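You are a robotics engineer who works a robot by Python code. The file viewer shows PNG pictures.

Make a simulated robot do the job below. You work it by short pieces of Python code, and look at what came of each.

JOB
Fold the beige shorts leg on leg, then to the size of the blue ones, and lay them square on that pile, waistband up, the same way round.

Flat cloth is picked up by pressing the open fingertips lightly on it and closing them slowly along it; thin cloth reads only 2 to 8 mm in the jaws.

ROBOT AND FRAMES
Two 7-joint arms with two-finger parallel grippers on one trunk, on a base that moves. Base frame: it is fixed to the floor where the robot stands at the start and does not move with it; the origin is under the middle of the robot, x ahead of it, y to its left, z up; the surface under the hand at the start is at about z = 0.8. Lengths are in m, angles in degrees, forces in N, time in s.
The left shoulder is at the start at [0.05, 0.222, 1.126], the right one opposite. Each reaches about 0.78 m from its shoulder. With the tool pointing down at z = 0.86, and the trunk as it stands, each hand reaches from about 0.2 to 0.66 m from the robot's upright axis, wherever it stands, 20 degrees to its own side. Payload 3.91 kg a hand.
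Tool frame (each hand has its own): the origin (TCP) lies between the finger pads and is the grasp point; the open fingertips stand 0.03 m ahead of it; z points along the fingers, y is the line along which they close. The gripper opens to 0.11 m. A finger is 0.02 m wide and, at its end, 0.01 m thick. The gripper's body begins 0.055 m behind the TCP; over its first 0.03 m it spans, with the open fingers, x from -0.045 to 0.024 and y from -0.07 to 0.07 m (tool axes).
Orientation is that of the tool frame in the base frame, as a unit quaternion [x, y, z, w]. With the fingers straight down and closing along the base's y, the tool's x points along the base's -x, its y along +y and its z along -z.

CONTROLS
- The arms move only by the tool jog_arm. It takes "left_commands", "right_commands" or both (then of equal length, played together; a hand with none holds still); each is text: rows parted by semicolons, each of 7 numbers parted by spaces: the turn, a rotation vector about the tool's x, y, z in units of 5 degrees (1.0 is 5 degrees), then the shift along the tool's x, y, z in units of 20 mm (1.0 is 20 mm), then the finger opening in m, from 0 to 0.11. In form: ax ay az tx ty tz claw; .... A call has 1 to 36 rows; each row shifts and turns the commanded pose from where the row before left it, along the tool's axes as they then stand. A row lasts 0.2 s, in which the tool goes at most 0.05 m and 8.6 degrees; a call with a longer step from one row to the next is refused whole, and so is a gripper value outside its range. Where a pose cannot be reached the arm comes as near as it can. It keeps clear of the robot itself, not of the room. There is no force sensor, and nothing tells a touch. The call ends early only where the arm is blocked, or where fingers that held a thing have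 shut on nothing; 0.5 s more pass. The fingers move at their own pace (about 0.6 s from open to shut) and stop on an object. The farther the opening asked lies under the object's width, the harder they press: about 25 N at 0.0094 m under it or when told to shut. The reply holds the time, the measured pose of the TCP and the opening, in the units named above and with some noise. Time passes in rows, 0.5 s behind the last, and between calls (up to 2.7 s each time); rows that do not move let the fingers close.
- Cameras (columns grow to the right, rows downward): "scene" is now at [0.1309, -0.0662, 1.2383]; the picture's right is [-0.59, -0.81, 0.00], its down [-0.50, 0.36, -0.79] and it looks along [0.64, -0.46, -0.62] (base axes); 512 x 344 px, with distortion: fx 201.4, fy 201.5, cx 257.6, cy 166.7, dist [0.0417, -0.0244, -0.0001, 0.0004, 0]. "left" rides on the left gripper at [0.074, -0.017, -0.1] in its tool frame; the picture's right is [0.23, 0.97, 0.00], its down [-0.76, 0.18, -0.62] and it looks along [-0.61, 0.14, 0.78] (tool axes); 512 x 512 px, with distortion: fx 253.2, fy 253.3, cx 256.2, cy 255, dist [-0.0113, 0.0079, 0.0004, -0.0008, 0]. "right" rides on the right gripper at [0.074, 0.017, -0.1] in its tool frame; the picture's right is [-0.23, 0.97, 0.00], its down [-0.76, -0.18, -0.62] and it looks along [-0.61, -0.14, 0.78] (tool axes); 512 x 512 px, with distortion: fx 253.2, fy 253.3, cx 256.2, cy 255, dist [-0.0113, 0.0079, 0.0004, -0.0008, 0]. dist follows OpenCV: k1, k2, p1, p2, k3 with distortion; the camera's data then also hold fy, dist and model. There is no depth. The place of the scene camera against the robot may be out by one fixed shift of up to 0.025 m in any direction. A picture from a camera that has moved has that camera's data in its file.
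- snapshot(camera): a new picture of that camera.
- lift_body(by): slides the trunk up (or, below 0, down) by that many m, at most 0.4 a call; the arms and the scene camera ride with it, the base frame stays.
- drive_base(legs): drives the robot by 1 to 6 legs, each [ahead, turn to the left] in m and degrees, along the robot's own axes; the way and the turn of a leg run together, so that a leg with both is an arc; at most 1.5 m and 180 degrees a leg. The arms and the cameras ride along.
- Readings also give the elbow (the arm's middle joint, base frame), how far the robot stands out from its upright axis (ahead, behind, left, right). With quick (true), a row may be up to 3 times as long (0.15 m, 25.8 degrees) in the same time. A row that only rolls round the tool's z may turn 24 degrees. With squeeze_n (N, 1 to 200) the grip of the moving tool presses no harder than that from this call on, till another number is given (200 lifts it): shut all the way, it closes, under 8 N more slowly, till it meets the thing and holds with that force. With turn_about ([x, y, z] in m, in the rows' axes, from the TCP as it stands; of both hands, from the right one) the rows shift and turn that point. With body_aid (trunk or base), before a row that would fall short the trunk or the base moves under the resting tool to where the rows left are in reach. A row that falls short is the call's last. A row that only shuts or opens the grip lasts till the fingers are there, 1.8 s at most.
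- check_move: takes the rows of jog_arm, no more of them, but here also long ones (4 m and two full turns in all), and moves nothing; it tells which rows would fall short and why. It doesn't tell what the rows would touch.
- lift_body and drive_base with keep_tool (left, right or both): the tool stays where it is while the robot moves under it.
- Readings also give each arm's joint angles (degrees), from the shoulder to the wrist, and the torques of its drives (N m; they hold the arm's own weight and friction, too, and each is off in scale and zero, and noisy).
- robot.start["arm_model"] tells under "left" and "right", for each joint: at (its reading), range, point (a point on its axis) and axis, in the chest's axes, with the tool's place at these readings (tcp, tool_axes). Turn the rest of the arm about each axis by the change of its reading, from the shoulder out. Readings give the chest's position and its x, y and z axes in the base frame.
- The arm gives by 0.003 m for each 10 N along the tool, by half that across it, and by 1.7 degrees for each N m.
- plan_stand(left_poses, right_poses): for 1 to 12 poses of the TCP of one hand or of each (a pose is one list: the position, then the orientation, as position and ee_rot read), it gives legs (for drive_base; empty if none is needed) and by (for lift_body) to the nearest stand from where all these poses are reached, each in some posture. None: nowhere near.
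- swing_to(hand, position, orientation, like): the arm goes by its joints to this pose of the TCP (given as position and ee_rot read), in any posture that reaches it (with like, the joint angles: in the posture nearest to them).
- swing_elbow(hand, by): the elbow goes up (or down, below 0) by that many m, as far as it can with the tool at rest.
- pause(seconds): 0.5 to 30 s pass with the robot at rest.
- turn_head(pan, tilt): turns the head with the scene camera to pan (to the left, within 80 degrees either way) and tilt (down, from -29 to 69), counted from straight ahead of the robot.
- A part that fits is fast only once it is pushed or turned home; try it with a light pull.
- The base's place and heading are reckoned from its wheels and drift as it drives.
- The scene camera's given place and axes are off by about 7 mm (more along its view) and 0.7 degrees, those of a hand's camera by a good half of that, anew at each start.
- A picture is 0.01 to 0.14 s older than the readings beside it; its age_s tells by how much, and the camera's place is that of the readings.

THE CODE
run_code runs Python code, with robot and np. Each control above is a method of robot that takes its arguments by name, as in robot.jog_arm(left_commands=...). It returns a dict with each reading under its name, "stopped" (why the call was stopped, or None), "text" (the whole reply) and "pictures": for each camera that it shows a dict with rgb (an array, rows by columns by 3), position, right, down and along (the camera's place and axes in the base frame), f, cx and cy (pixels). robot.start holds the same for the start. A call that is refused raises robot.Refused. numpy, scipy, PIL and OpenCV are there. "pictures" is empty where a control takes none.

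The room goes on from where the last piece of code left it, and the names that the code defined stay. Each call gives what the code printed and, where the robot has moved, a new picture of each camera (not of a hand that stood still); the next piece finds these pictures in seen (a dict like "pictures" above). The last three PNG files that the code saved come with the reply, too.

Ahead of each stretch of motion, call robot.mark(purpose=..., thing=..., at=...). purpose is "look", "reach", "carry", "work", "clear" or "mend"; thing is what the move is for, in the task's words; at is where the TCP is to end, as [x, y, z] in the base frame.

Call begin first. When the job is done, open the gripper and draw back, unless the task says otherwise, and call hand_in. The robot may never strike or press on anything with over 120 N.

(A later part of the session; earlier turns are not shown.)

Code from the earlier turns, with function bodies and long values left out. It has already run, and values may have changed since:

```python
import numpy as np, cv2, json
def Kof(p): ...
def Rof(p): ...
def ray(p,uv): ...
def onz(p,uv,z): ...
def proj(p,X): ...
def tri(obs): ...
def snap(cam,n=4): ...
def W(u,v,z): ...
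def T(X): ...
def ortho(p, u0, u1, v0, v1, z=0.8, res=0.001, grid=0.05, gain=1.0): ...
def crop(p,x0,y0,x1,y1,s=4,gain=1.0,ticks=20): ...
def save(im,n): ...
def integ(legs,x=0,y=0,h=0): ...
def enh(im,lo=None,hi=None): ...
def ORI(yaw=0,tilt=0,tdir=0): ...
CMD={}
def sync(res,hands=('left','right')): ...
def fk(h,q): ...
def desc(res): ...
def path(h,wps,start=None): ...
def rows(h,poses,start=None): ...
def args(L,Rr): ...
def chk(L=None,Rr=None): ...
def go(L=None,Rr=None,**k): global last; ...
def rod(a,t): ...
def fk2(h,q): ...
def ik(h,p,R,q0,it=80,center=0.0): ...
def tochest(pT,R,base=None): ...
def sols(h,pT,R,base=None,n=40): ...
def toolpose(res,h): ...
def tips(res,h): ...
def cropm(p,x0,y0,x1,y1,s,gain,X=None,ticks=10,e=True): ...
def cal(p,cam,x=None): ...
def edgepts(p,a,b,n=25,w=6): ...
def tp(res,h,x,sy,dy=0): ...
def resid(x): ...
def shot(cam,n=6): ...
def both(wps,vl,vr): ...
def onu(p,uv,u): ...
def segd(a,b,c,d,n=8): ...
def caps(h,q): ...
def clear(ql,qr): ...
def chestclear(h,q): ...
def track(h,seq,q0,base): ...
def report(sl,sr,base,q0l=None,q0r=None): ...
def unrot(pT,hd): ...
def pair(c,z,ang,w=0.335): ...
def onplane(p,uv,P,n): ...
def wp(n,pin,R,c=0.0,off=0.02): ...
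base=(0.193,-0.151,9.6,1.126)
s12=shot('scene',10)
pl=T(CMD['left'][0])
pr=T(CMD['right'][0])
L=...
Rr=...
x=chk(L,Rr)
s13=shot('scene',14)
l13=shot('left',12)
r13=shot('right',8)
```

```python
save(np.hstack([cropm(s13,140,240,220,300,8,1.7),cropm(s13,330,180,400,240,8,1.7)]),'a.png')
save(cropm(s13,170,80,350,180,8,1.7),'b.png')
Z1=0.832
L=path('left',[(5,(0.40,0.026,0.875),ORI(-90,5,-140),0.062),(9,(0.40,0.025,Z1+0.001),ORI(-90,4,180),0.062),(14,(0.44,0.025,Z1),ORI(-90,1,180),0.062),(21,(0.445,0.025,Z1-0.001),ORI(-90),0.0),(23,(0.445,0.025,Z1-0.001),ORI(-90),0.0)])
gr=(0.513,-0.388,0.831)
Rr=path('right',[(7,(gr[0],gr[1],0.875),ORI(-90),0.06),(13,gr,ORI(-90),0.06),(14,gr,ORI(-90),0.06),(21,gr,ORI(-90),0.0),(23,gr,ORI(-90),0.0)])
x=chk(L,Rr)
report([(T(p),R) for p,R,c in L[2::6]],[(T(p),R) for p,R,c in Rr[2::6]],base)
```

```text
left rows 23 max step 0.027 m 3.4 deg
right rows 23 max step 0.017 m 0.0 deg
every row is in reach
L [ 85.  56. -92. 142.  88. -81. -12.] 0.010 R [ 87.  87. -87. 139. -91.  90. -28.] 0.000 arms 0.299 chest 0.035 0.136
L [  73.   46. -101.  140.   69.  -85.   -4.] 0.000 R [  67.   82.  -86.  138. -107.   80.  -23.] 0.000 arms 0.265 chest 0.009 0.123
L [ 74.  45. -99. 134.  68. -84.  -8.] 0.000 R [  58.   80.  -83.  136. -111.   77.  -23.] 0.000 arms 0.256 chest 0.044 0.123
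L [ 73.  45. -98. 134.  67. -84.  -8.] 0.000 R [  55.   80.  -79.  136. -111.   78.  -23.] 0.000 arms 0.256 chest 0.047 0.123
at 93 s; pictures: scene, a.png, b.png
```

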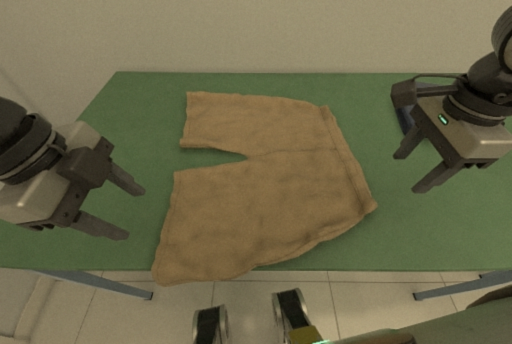

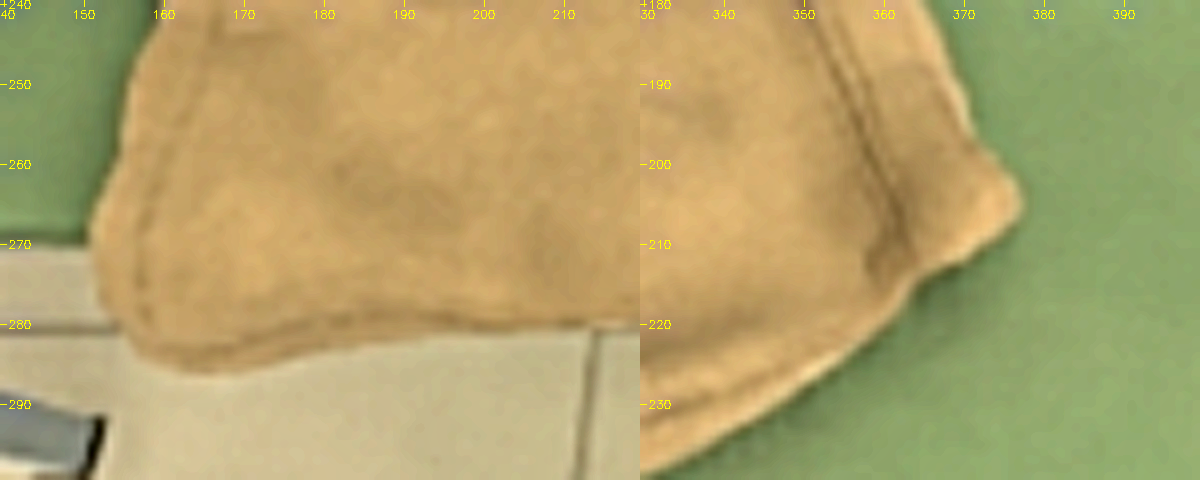

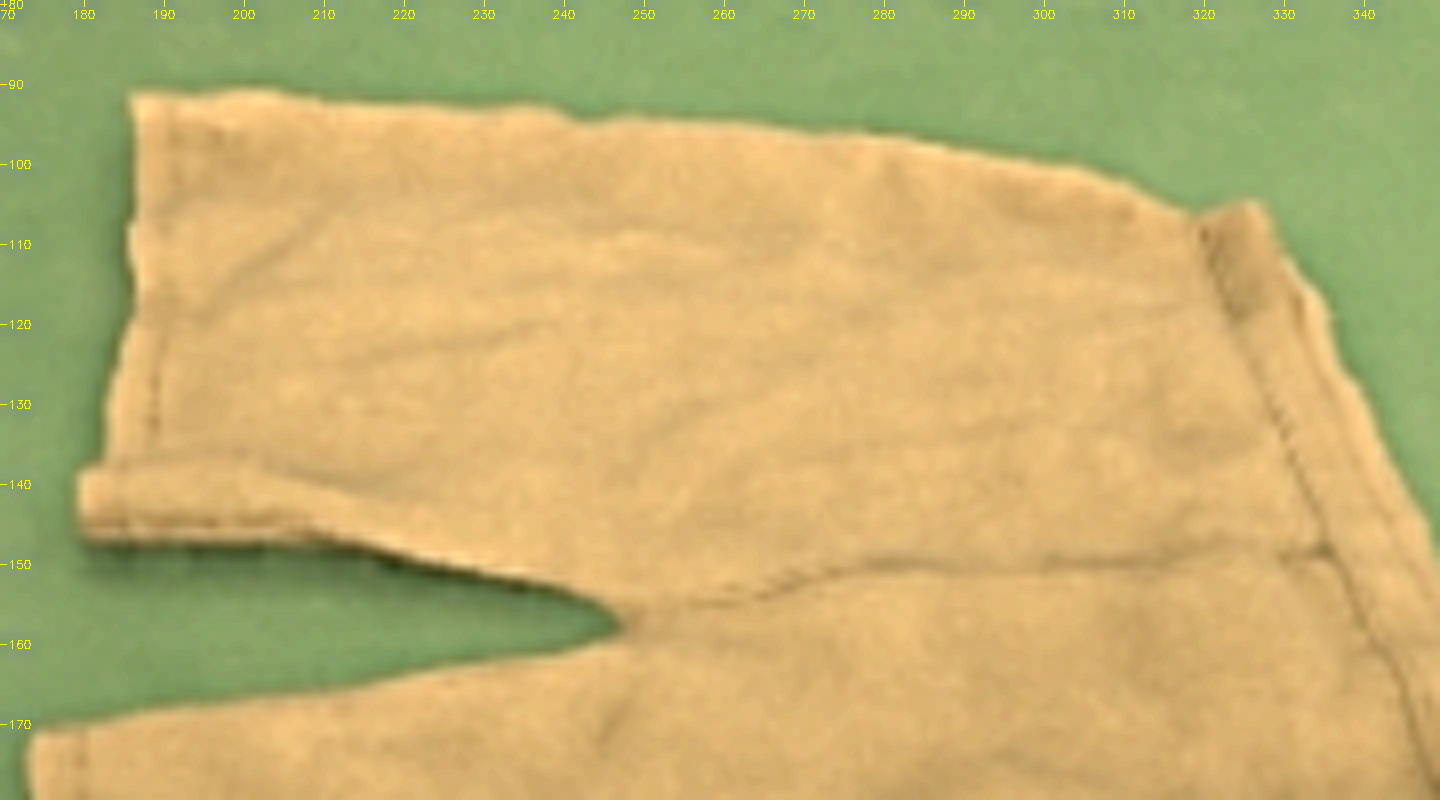

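```python
L=path('left',[(5,(0.398,0.026,0.875),ORI(-90,5,-140),0.06),(9,(0.396,0.025,Z1+0.001),ORI(-90,4,180),0.06),(15,(0.441,0.025,Z1),ORI(-90,1,180),0.06),(22,(0.445,0.025,Z1-0.001),ORI(-90),0.0),(24,(0.445,0.025,Z1-0.001),ORI(-90),0.0)])
Rr=path('right',[(8,(gr[0],gr[1],0.875),ORI(-90),0.06),(14,gr,ORI(-90),0.06),(15,gr,ORI(-90),0.06),(22,gr,ORI(-90),0.0),(24,gr,ORI(-90),0.0)])
x=chk(L,Rr)
if 'every row' in x['text']:
    robot.mark(purpose="reach",thing="beige shorts (near waist and hem corners)",at=L[-1][0].tolist())
    go(L,Rr)
    l14=shot('left',8);r14=shot('right',8)
    save(np.hstack([cropm(l14,170,140,340,320,4,2.4),cropm(r14,170,120,340,300,4,1.5)]),'a.png')
```

```text
left rows 24 max step 0.028 m 3.4 deg
right rows 24 max step 0.015 m 0.0 deg
every row is in reach
left rows 24 max step 0.028 m 3.4 deg
right rows 24 max step 0.015 m 0.0 deg
left err [-0.0005 -0.0003  0.0021] ang 0.22 tq [6.95, -0.3, 3.89, -0.62, -0.16, 0.07, 0.01]
right err [0.0009 0.0003 0.0023] ang 0.68 tq [3.57, 0.72, 3.23, 1.64, 0.24, 0.3, -0.05]
left T=[0.4445 0.0247 0.8331] z=[ 0.  0. -1.] y=[ 1. -0.  0.] w=0.0095 q=[91.0, 40.4, -116.7, 133.7, 71.8, -70.9, -3.6] el=[0.41 0.29 1.12]
right T=[ 0.5139 -0.3877  0.8333] z=[ 0.01  0.   -1.  ] y=[1.   0.   0.01] w=0.0084 q=[90.4, 79.9, -116.9, 135.9, -110.1, 71.4, -21.1] el=[ 0.4  -0.64  1.12]
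t=102.4 stopped=None chest=[ 0.192 -0.151  1.128] head=9.6
at 102 s; pictures: scene, right, left, a.png
```

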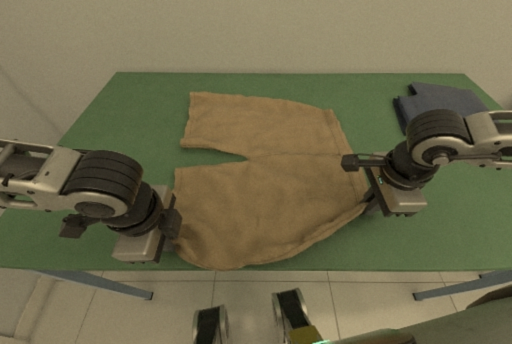

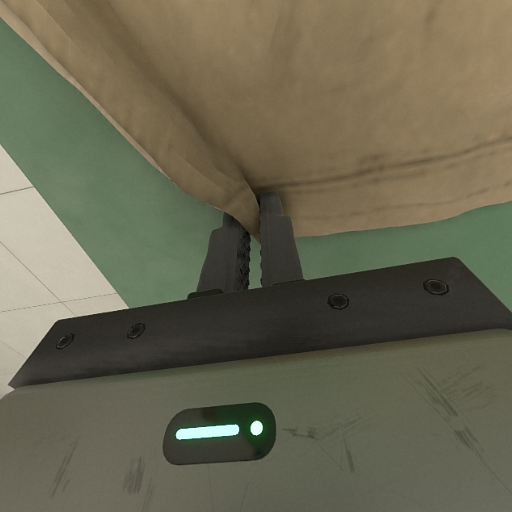

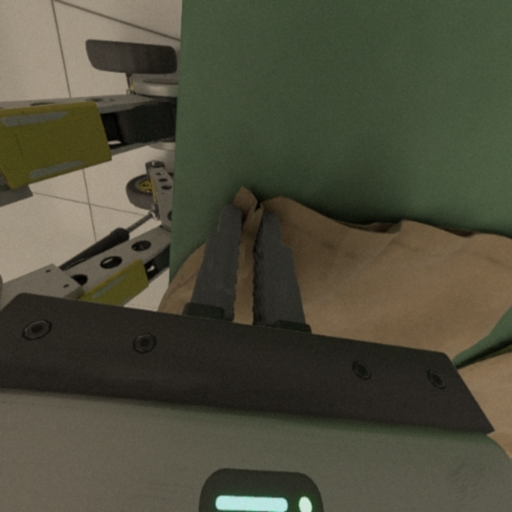

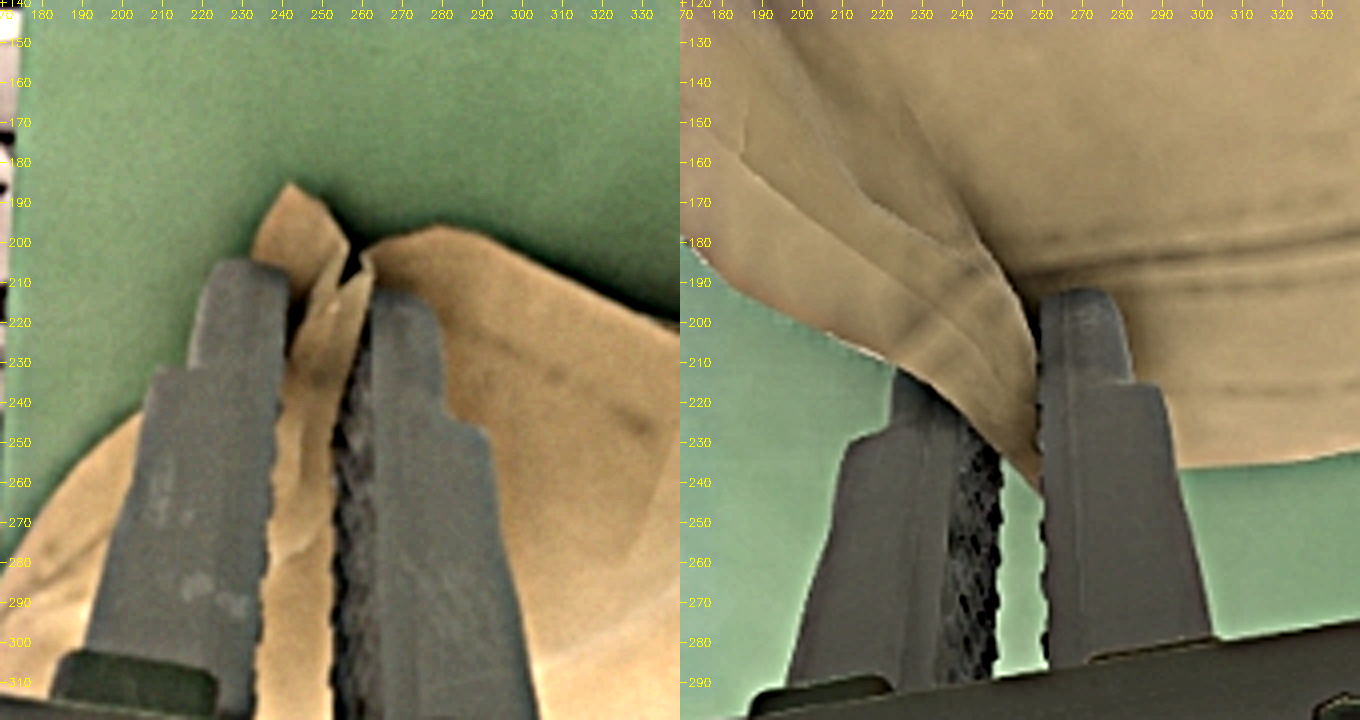

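```python
s14=shot('scene',12)
save(enh(ortho(s14,0.33,1.02,-0.48,0.2,0.808,0.00065,0.05,1.7)),'a.png')
```

```text
at 102 s; pictures: a.png
```

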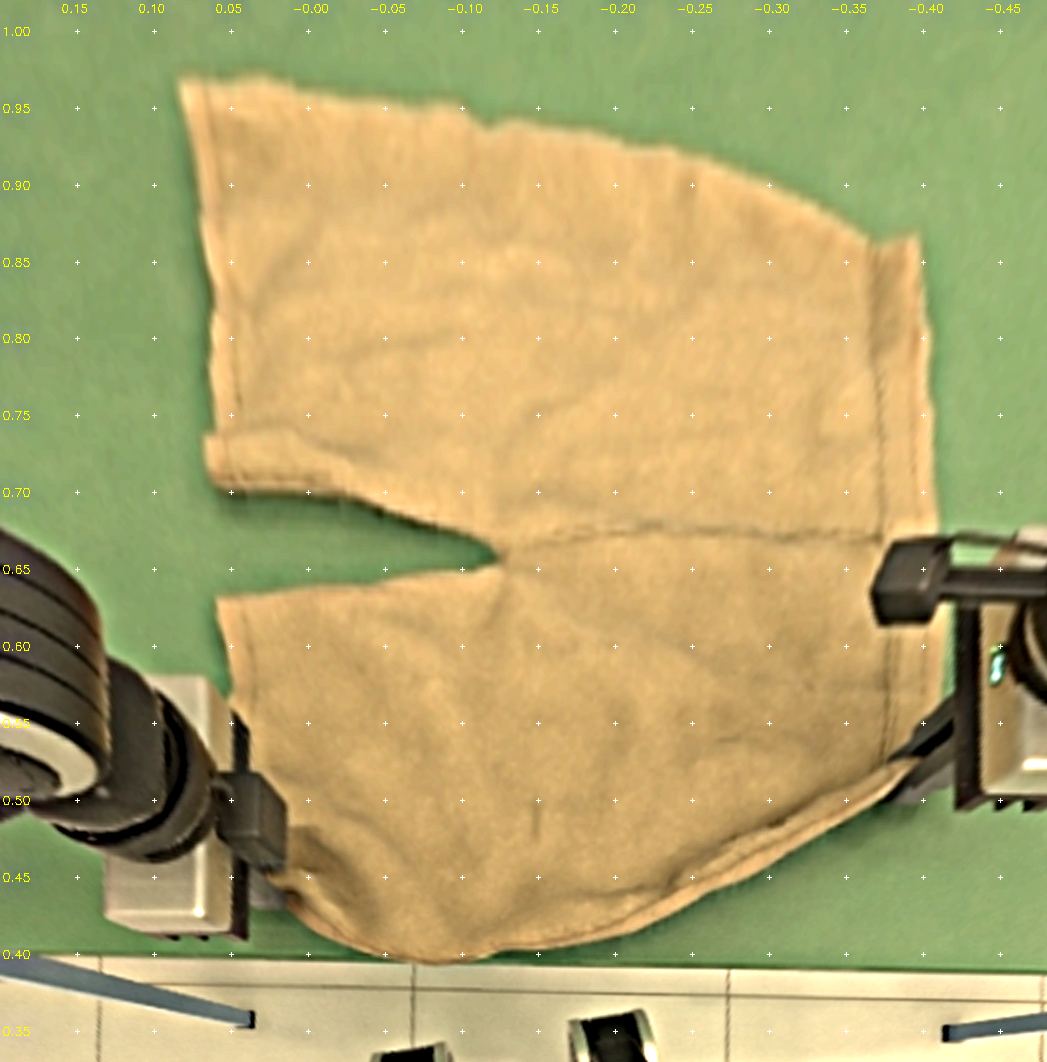

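```python
def arc(phis,ns,uc,r0,r1,h,v0,v1,tilt1,z1=0.803):
    out=[]
    for ph,n in zip(phis,ns):
        a=np.radians(ph);s=(1-np.cos(a))/2;r_=r0 if ph<90 else r1
        out.append(wp(n,(uc-r_*np.cos(a),v0+(v1-v0)*s,0.803+(z1-0.803)*s+h*np.sin(a)),ORI(-90,tilt1*max(0,(ph-90)/90),0),0.0,0.03))
    return out
ph=[20,45,70,100];ns=[4,8,12,17]
L=path('left',arc(ph,ns,0.675,0.23,0.237,0.205,0.025,0.05,15))
Rr=path('right',arc(ph,ns,0.67,0.157,0.145,0.13,-0.388,-0.376,10))
print([round(float(np.linalg.norm(a[0]-b[0])),3) for a,b in zip(L,Rr)])
x=chk(L,Rr)
if 'every row' in x['text']:
    robot.mark(purpose="work",thing="beige shorts (fold leg on leg)",at=L[-1][0].tolist())
    go(L,Rr)
```

```text
[0.419, 0.419, 0.419, 0.419, 0.419, 0.42, 0.42, 0.421, 0.422, 0.422, 0.423, 0.424, 0.424, 0.425, 0.426, 0.427, 0.428]
left rows 17 max step 0.031 m 0.5 deg
right rows 17 max step 0.021 m 0.3 deg
every row is in reach
left rows 17 max step 0.031 m 0.5 deg
right rows 17 max step 0.021 m 0.3 deg
left err [-0.0001  0.0002  0.0002] ang 0.23 tq [13.23, 0.51, 5.96, -1.91, -0.16, -0.02, -0.03]
right err [ 0.0008 -0.0002  0.0004] ang 0.20 tq [9.37, -0.89, 7.91, -0.4, -0.08, -0.08, 0.01]
left T=[0.7152 0.0398 1.0351] z=[ 0.03  0.   -1.  ] y=[1.   0.   0.03] w=0.0087 q=[105.7, 17.9, -98.2, 64.8, 103.6, -92.1, -53.4] el=[0.47 0.2  1.2 ]
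right T=[ 0.6954 -0.3811  0.9614] z=[ 0.02  0.   -1.  ] y=[1.   0.   0.02] w=0.0076 q=[103.5, 60.1, -103.3, 98.3, -84.3, 86.6, -43.0] el=[ 0.48 -0.58  1.16]
t=106.2 stopped=None chest=[ 0.192 -0.151  1.127] head=9.6
at 106 s; pictures: scene, right, left
```

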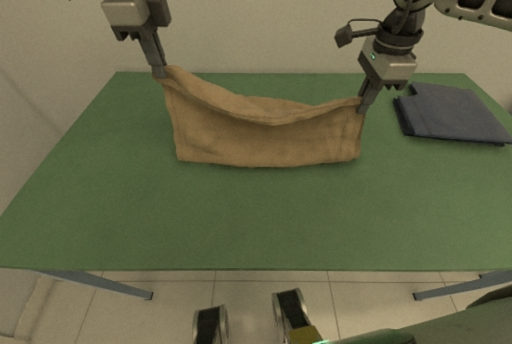

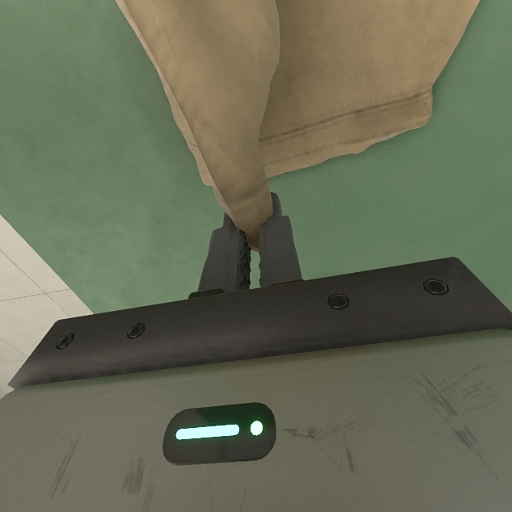

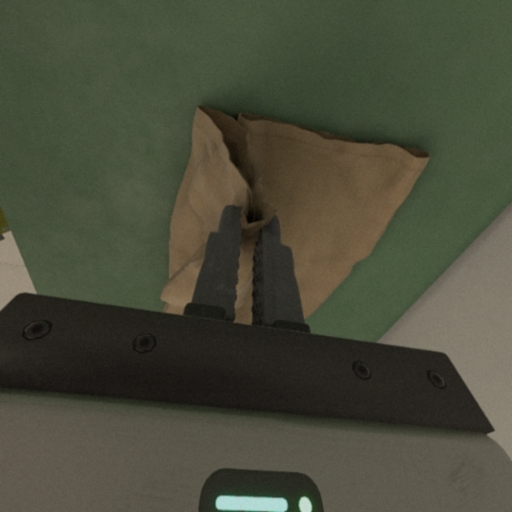

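```python
s15=shot('scene',8)
save(cropm(s15,140,50,390,180,6,1.7,ticks=20),'a.png')
robot.mark(purpose="work",thing="beige shorts (fold leg on leg)",at=CMD['left'][0].tolist())
last=robot.drive_base(legs=[[0.045,-19]],keep_tool='both');desc(last);sync(last)
s16=shot('scene',8);l16=shot('left',10);r16=shot('right',8)
save(np.hstack([enh(ortho(l16,0.58,1.02,-0.25,0.15,0.808,0.0006,0.05,2.1)),enh(ortho(r16,0.58,1.02,-0.47,-0.2,0.808,0.0006,0.05,1.3))]),'b.png')
```

```text
left T=[0.716  0.0386 1.0351] z=[ 0.03 -0.   -1.  ] y=[ 1.   -0.01  0.03] w=0.0087 q=[113.4, 55.5, -101.6, 102.0, 103.1, -93.9, -35.2] el=[0.53 0.26 1.2 ]
right T=[ 0.6949 -0.3821  0.9609] z=[ 0.02 -0.   -1.  ] y=[ 1.   -0.01  0.02] w=0.0076 q=[101.0, 34.7, -100.9, 90.5, -82.1, 84.6, -44.4] el=[ 0.47 -0.57  1.17]
t=110.3 stopped=None chest=[ 0.238 -0.151  1.126] head=-9.3
at 111 s; pictures: scene, a.png, b.png
```

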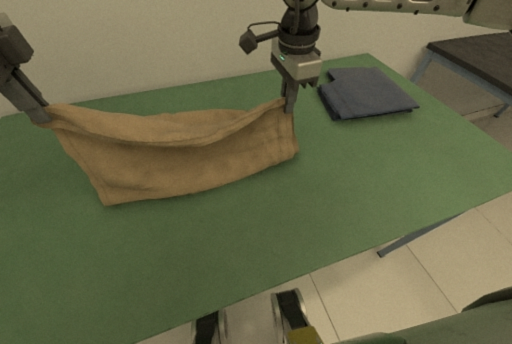

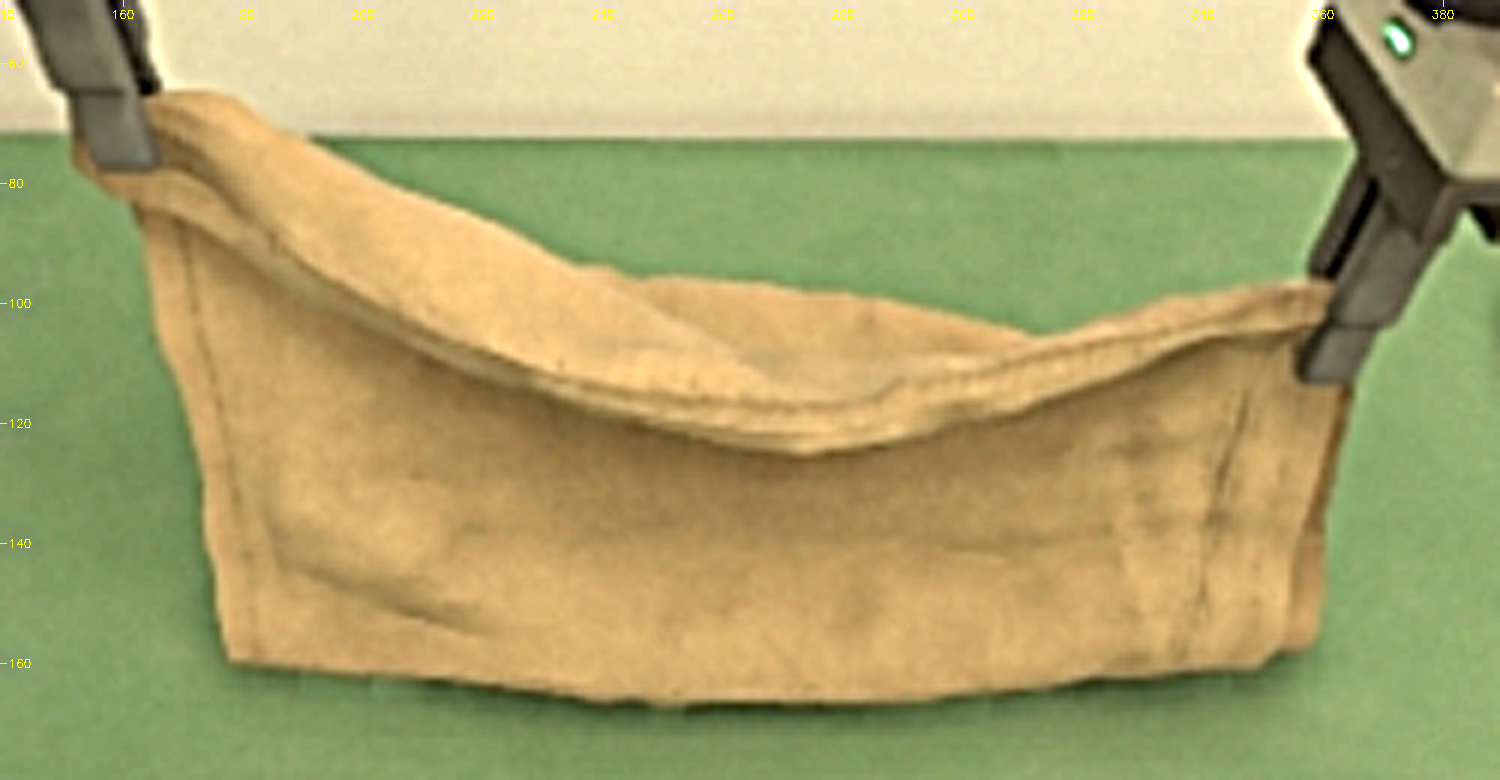

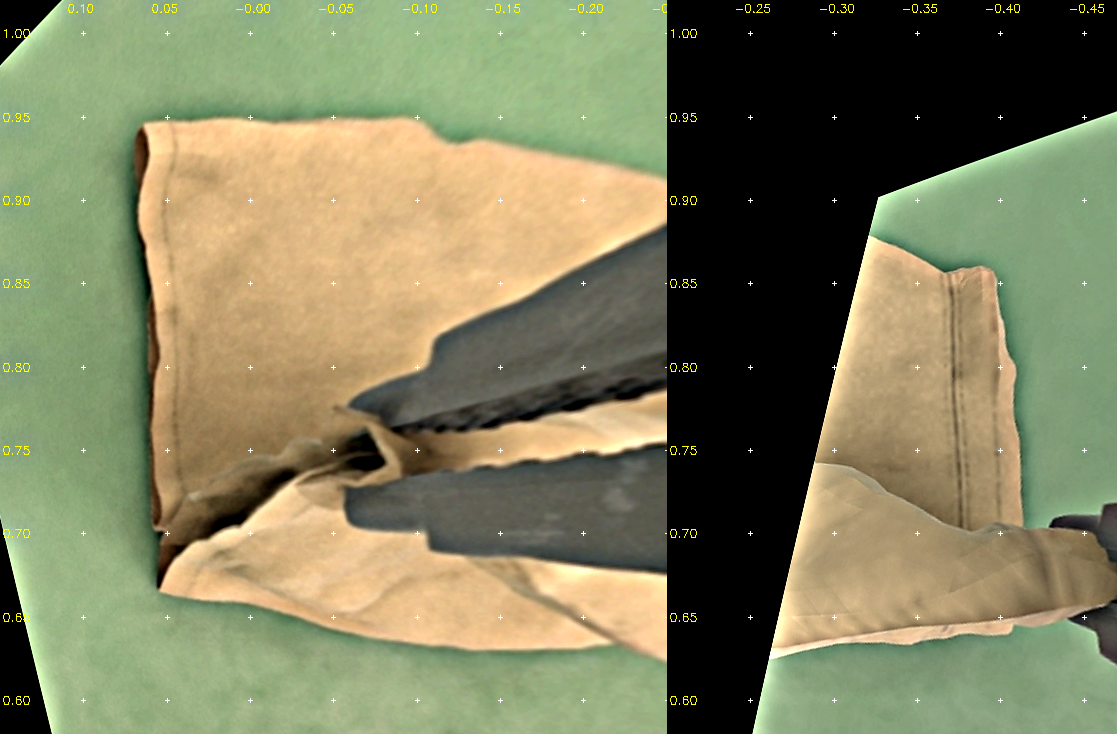

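```python
def tipw(n,p,tilt=0,c=0.0,yaw=-90,td=0): return wp(n,p,ORI(yaw,tilt,td),c,0.03)
L=path('left',[tipw(5,(0.80,0.044,0.965),-4),tipw(10,(0.872,0.047,0.89),2),tipw(15,(0.90,0.048,0.826),7)])
Rr=path('right',[tipw(5,(0.75,-0.379,0.91),-10),tipw(10,(0.797,-0.376,0.865),-5),tipw(15,(0.815,-0.375,0.826),0)])
print([round(float(np.linalg.norm(a[0]-b[0])),3) for a,b in zip(L,Rr)])
x=chk(L,Rr)
if 'every row' in x['text']:
    robot.mark(purpose="work",thing="beige shorts (fold leg on leg)",at=L[-1][0].tolist())
    go(L,Rr)
    s17=shot('scene',8);l17=shot('left',8);r17=shot('right',8)
    save(enh(ortho(s17,0.58,1.02,-0.48,0.15,0.812,0.0006,0.05,1.7)),'a.png')
```

```text
[0.428, 0.428, 0.428, 0.429, 0.429, 0.429, 0.429, 0.429, 0.43, 0.43, 0.43, 0.43, 0.43, 0.431, 0.431]
left rows 15 max step 0.025 m 1.5 deg
right rows 15 max step 0.017 m 3.0 deg
every row is in reach
left rows 15 max step 0.025 m 1.5 deg
right rows 15 max step 0.017 m 3.0 deg
left err [-0.0006  0.0002  0.    ] ang 0.13 tq [14.35, 0.68, 4.7, -1.78, -0.14, 0.11, 0.1]
right err [-0.0002  0.0004 -0.0003] ang 0.22 tq [13.54, 1.11, 3.96, -0.59, -0.04, -0.14, 0.0]
left T=[0.8957 0.0482 0.8558] z=[ 0.12 -0.   -0.99] y=[ 0.99 -0.    0.12] w=0.0087 q=[86.3, 30.1, -102.6, 45.7, 94.9, -71.2, -64.7] el=[0.61 0.15 1.1 ]
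right T=[ 0.8148 -0.3746  0.8557] z=[-0.  0. -1.] y=[ 1. -0. -0.] w=0.0042 q=[85.5, 7.3, -102.3, 35.4, -81.9, 78.9, -71.6] el=[ 0.54 -0.45  1.1 ]
t=114.4 stopped=None chest=[ 0.238 -0.151  1.126] head=-9.3
at 115 s; pictures: scene, right, left, a.png
```

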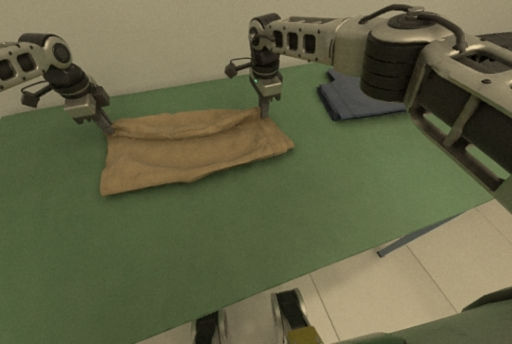

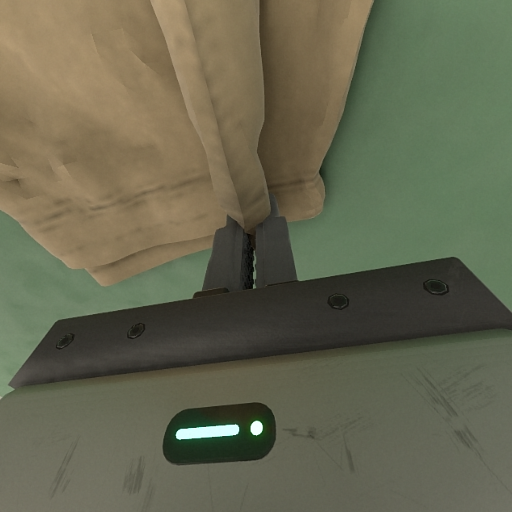

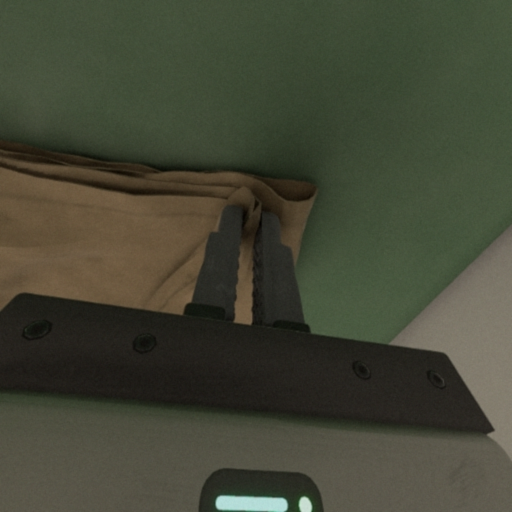

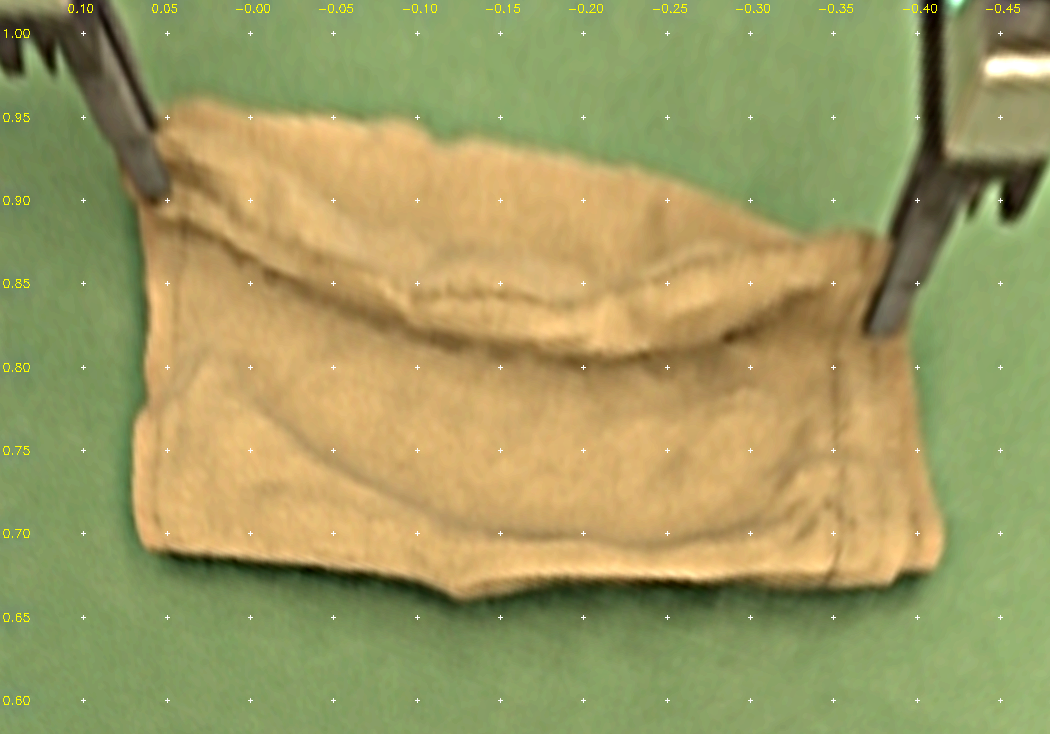

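```python
L=path('left',[tipw(4,(0.92,0.048,0.834),12,0.05),tipw(8,(0.952,0.048,0.845),22,0.055),tipw(13,(0.93,0.04,0.93),25,0.055)])
Rr=path('right',[tipw(4,(0.835,-0.377,0.832),5,0.05),tipw(8,(0.868,-0.378,0.842),16,0.055),tipw(13,(0.84,-0.39,0.93),12,0.055)])
x=chk(L,Rr)
if 'every row' in x['text']:
    robot.mark(purpose="clear",thing="beige shorts (folded leg on leg)",at=L[-1][0].tolist())
    go(L,Rr)
    s18=shot('scene',8);l18=shot('left',8);r18=shot('right',8)
    save(enh(ortho(s18,0.58,1.02,-0.48,0.15,0.812,0.0006,0.05,1.7)),'a.png')
```

```text
left rows 13 max step 0.025 m 3.0 deg
right rows 13 max step 0.027 m 3.3 deg
every row is in reach
left rows 13 max step 0.025 m 3.0 deg
right rows 13 max step 0.027 m 3.3 deg
left err [-0.0002  0.0005  0.0003] ang 0.35 tq [12.57, -2.08, 5.83, -2.46, -0.21, 0.27, -0.04]
right err [0.     0.0001 0.0006] ang 0.25 tq [12.58, -0.3, 6.06, -1.44, 0.05, -0.11, -0.12]
left T=[0.9171 0.0405 0.9575] z=[ 0.42  0.   -0.91] y=[ 0.91 -0.    0.42] w=0.0559 q=[99.6, 38.4, -106.8, 65.5, 85.7, -63.6, -50.7] el=[0.59 0.19 1.16]
right T=[ 0.8338 -0.3899  0.9599] z=[ 0.21  0.   -0.98] y=[0.98 0.   0.21] w=0.0532 q=[96.9, 16.9, -100.6, 52.0, -84.6, 76.3, -64.5] el=[ 0.52 -0.49  1.16]
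t=117.9 stopped=None chest=[ 0.238 -0.151  1.124] head=-9.3
at 118 s; pictures: scene, right, left, a.png
```

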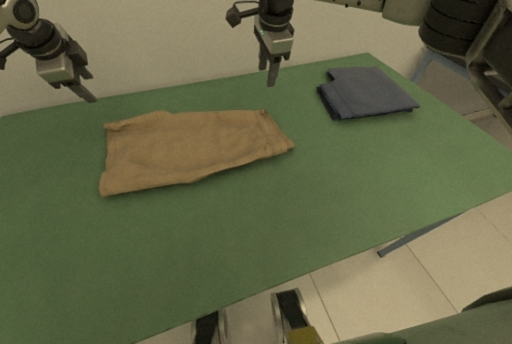

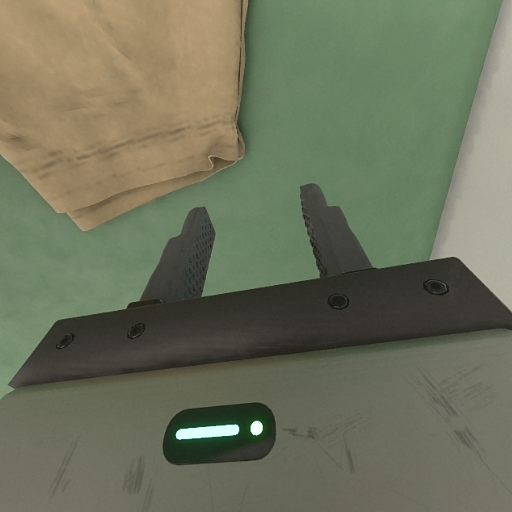

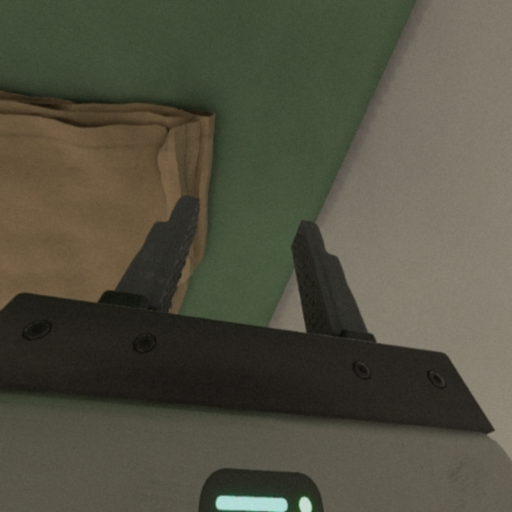

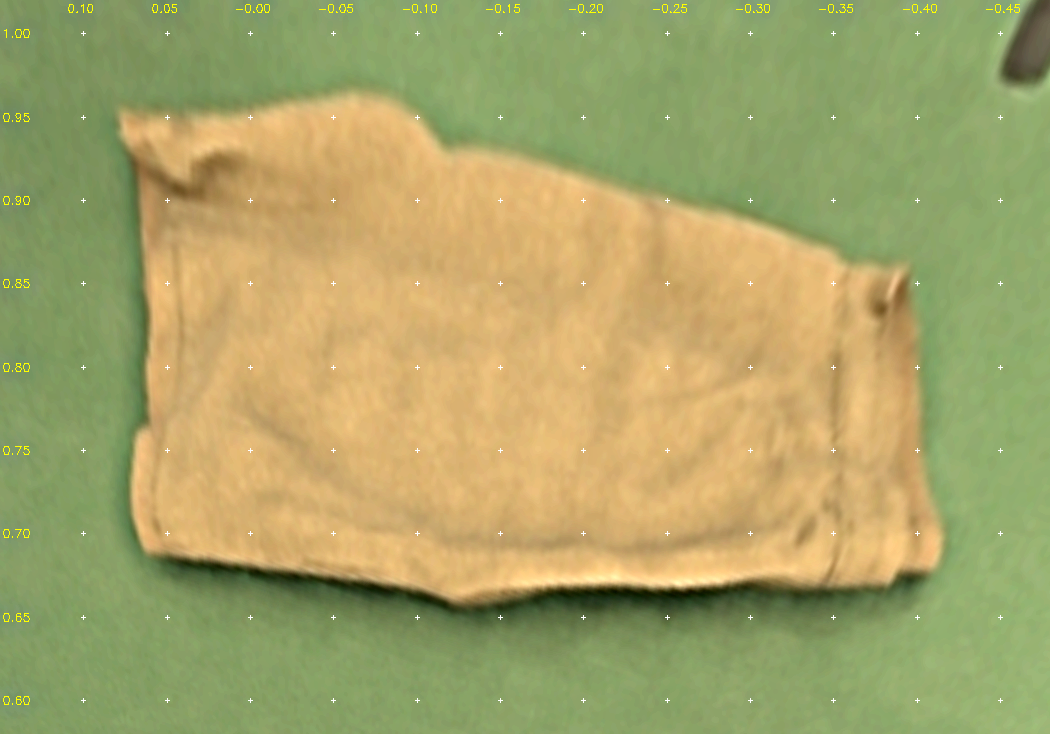

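```python
save(np.hstack([cropm(l18,90,80,240,270,5,2.2),cropm(r18,40,70,270,260,5,1.3)]),'a.png')
s18=shot('scene',24)
save(cropm(s18,308,58,428,130,12,2.3),'b.png')
save(np.hstack([enh(ortho(p,0.66,1.06,-0.95,-0.52,0.825,0.0006,0.05,2.3)) for p in (s18,s13)]),'c.png')
```

```text
at 118 s; pictures: a.png, b.png, c.png
```

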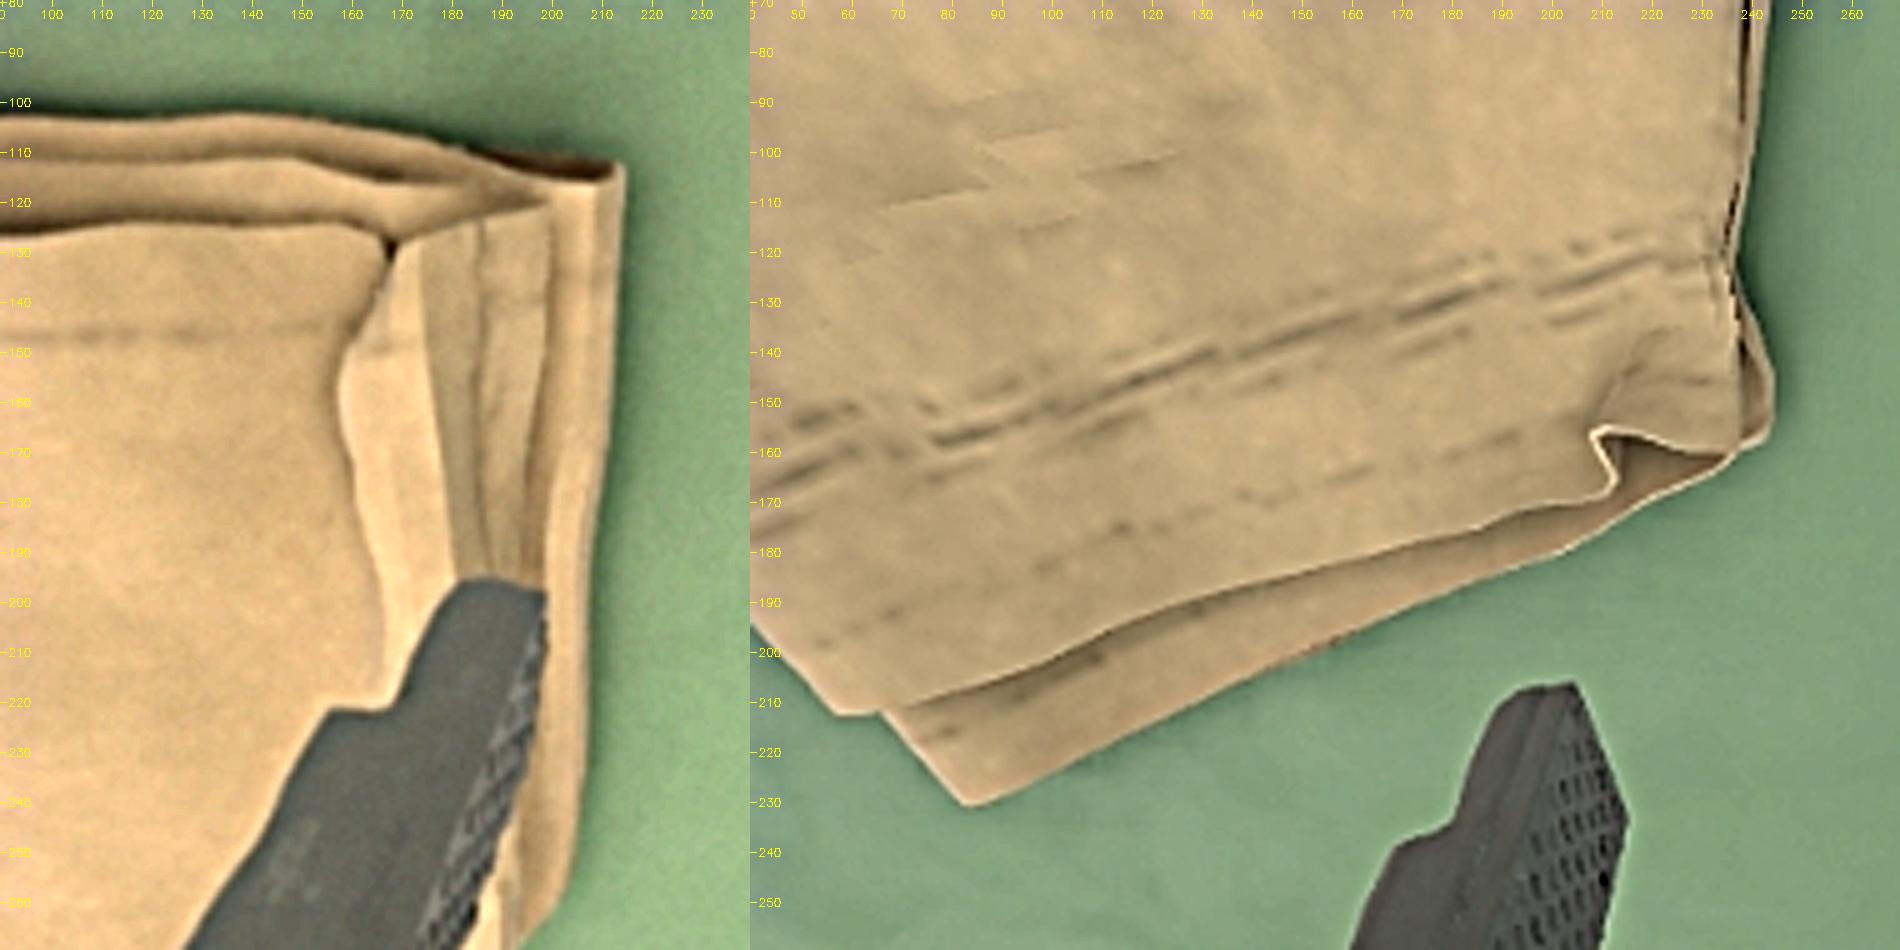

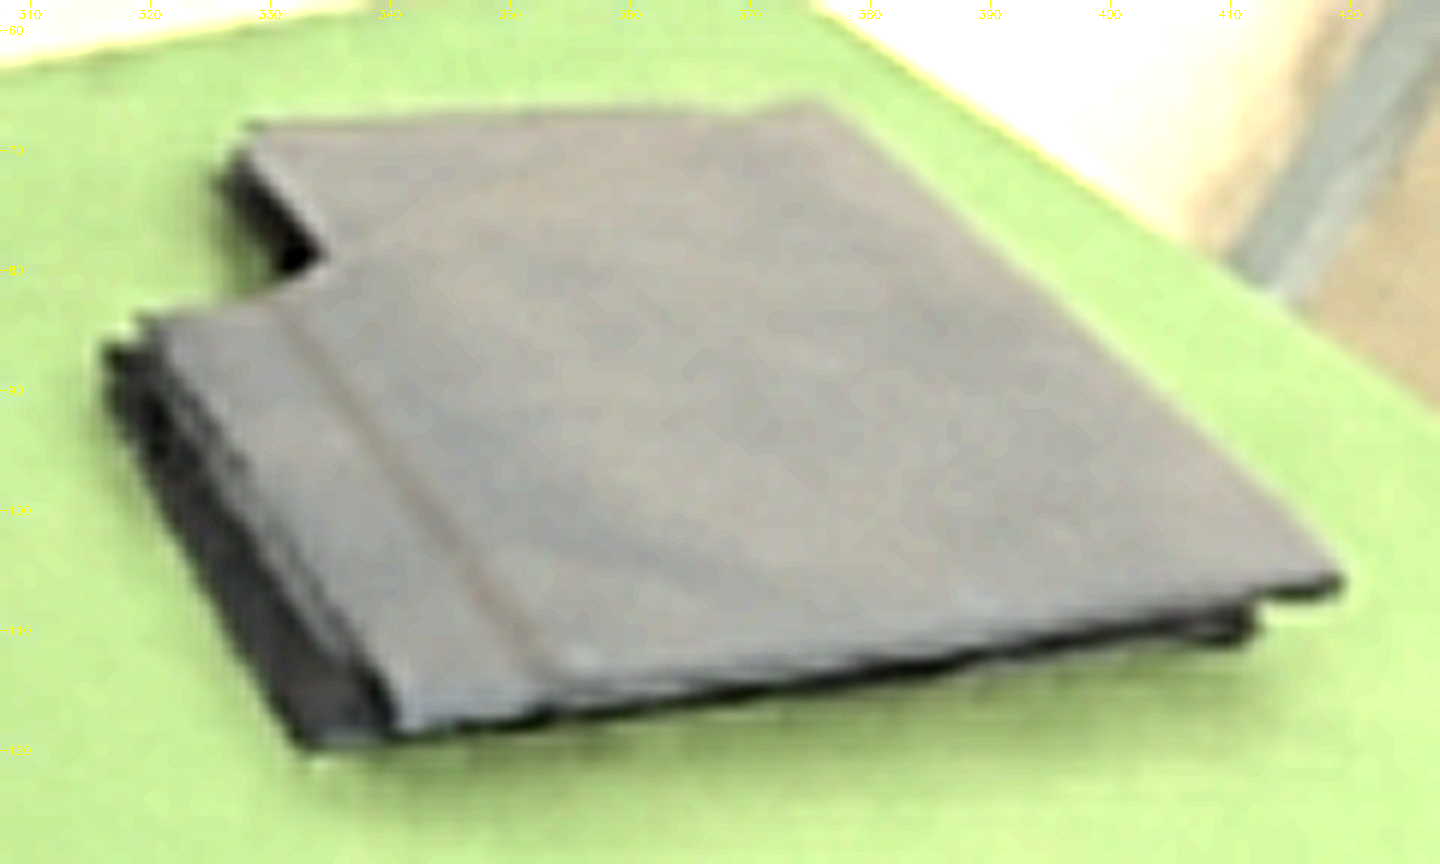

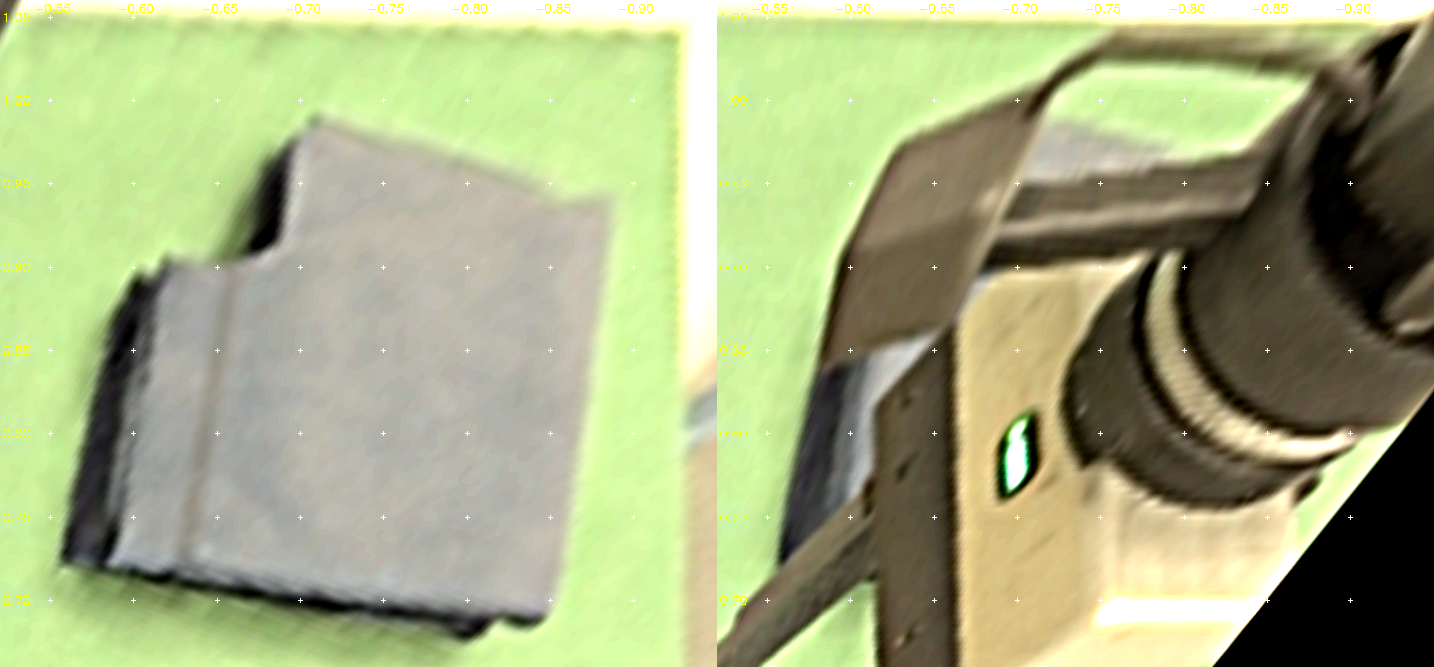

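```python
a=np.radians(9.6);Rb=np.array([[np.cos(a),np.sin(a)],[-np.sin(a),np.cos(a)]])
for z in(0.6,0.7,0.75,0.8,0.85,0.9):
    X=T(onz(l13,[(80,282),(74,200),(40,140),(0,195),(130,222)],z))[:,:2]-[0.192,-0.151]
    print(z,(X@Rb.T).round(2).tolist())
save(cropm(l13,0,0,220,330,3,2.2,ticks=20,e=False),'a.png')
save(enh(ortho(r18,0.63,0.9,-0.46,-0.28,0.812,0.0003,0.025,1.3)),'b.png')
print(T(onz(r18,[(83,230),(150,208),(236,170),(243,166)],0.803)).round(3),T(onz(r18,[(57,212),(130,190),(210,178)],0.815)).round(3))
```

```text
0.6 [[-0.32, -0.57], [-0.14, -0.17], [-0.12, -0.02], [-0.31, -0.17], [-0.03, -0.23]]
0.7 [[-0.18, -0.38], [-0.04, -0.07], [-0.03, 0.04], [-0.17, -0.07], [0.05, -0.12]]
0.75 [[-0.11, -0.28], [0.01, -0.02], [0.02, 0.07], [-0.1, -0.02], [0.09, -0.06]]
0.8 [[-0.04, -0.19], [0.06, 0.03], [0.07, 0.1], [-0.03, 0.02], [0.12, -0.01]]
0.85 [[0.04, -0.09], [0.11, 0.08], [0.12, 0.14], [0.04, 0.07], [0.16, 0.05]]
0.9 [[0.11, 0.0], [0.16, 0.12], [0.17, 0.17], [0.11, 0.12], [0.2, 0.11]]
[[ 0.674 -0.419  0.803]
 [ 0.746 -0.417  0.803]
 [ 0.843 -0.406  0.803]
 [ 0.851 -0.404  0.803]] [[ 0.671 -0.391  0.815]
 [ 0.741 -0.391  0.815]
 [ 0.816 -0.402  0.815]]
at 118 s; pictures: a.png, b.png
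```

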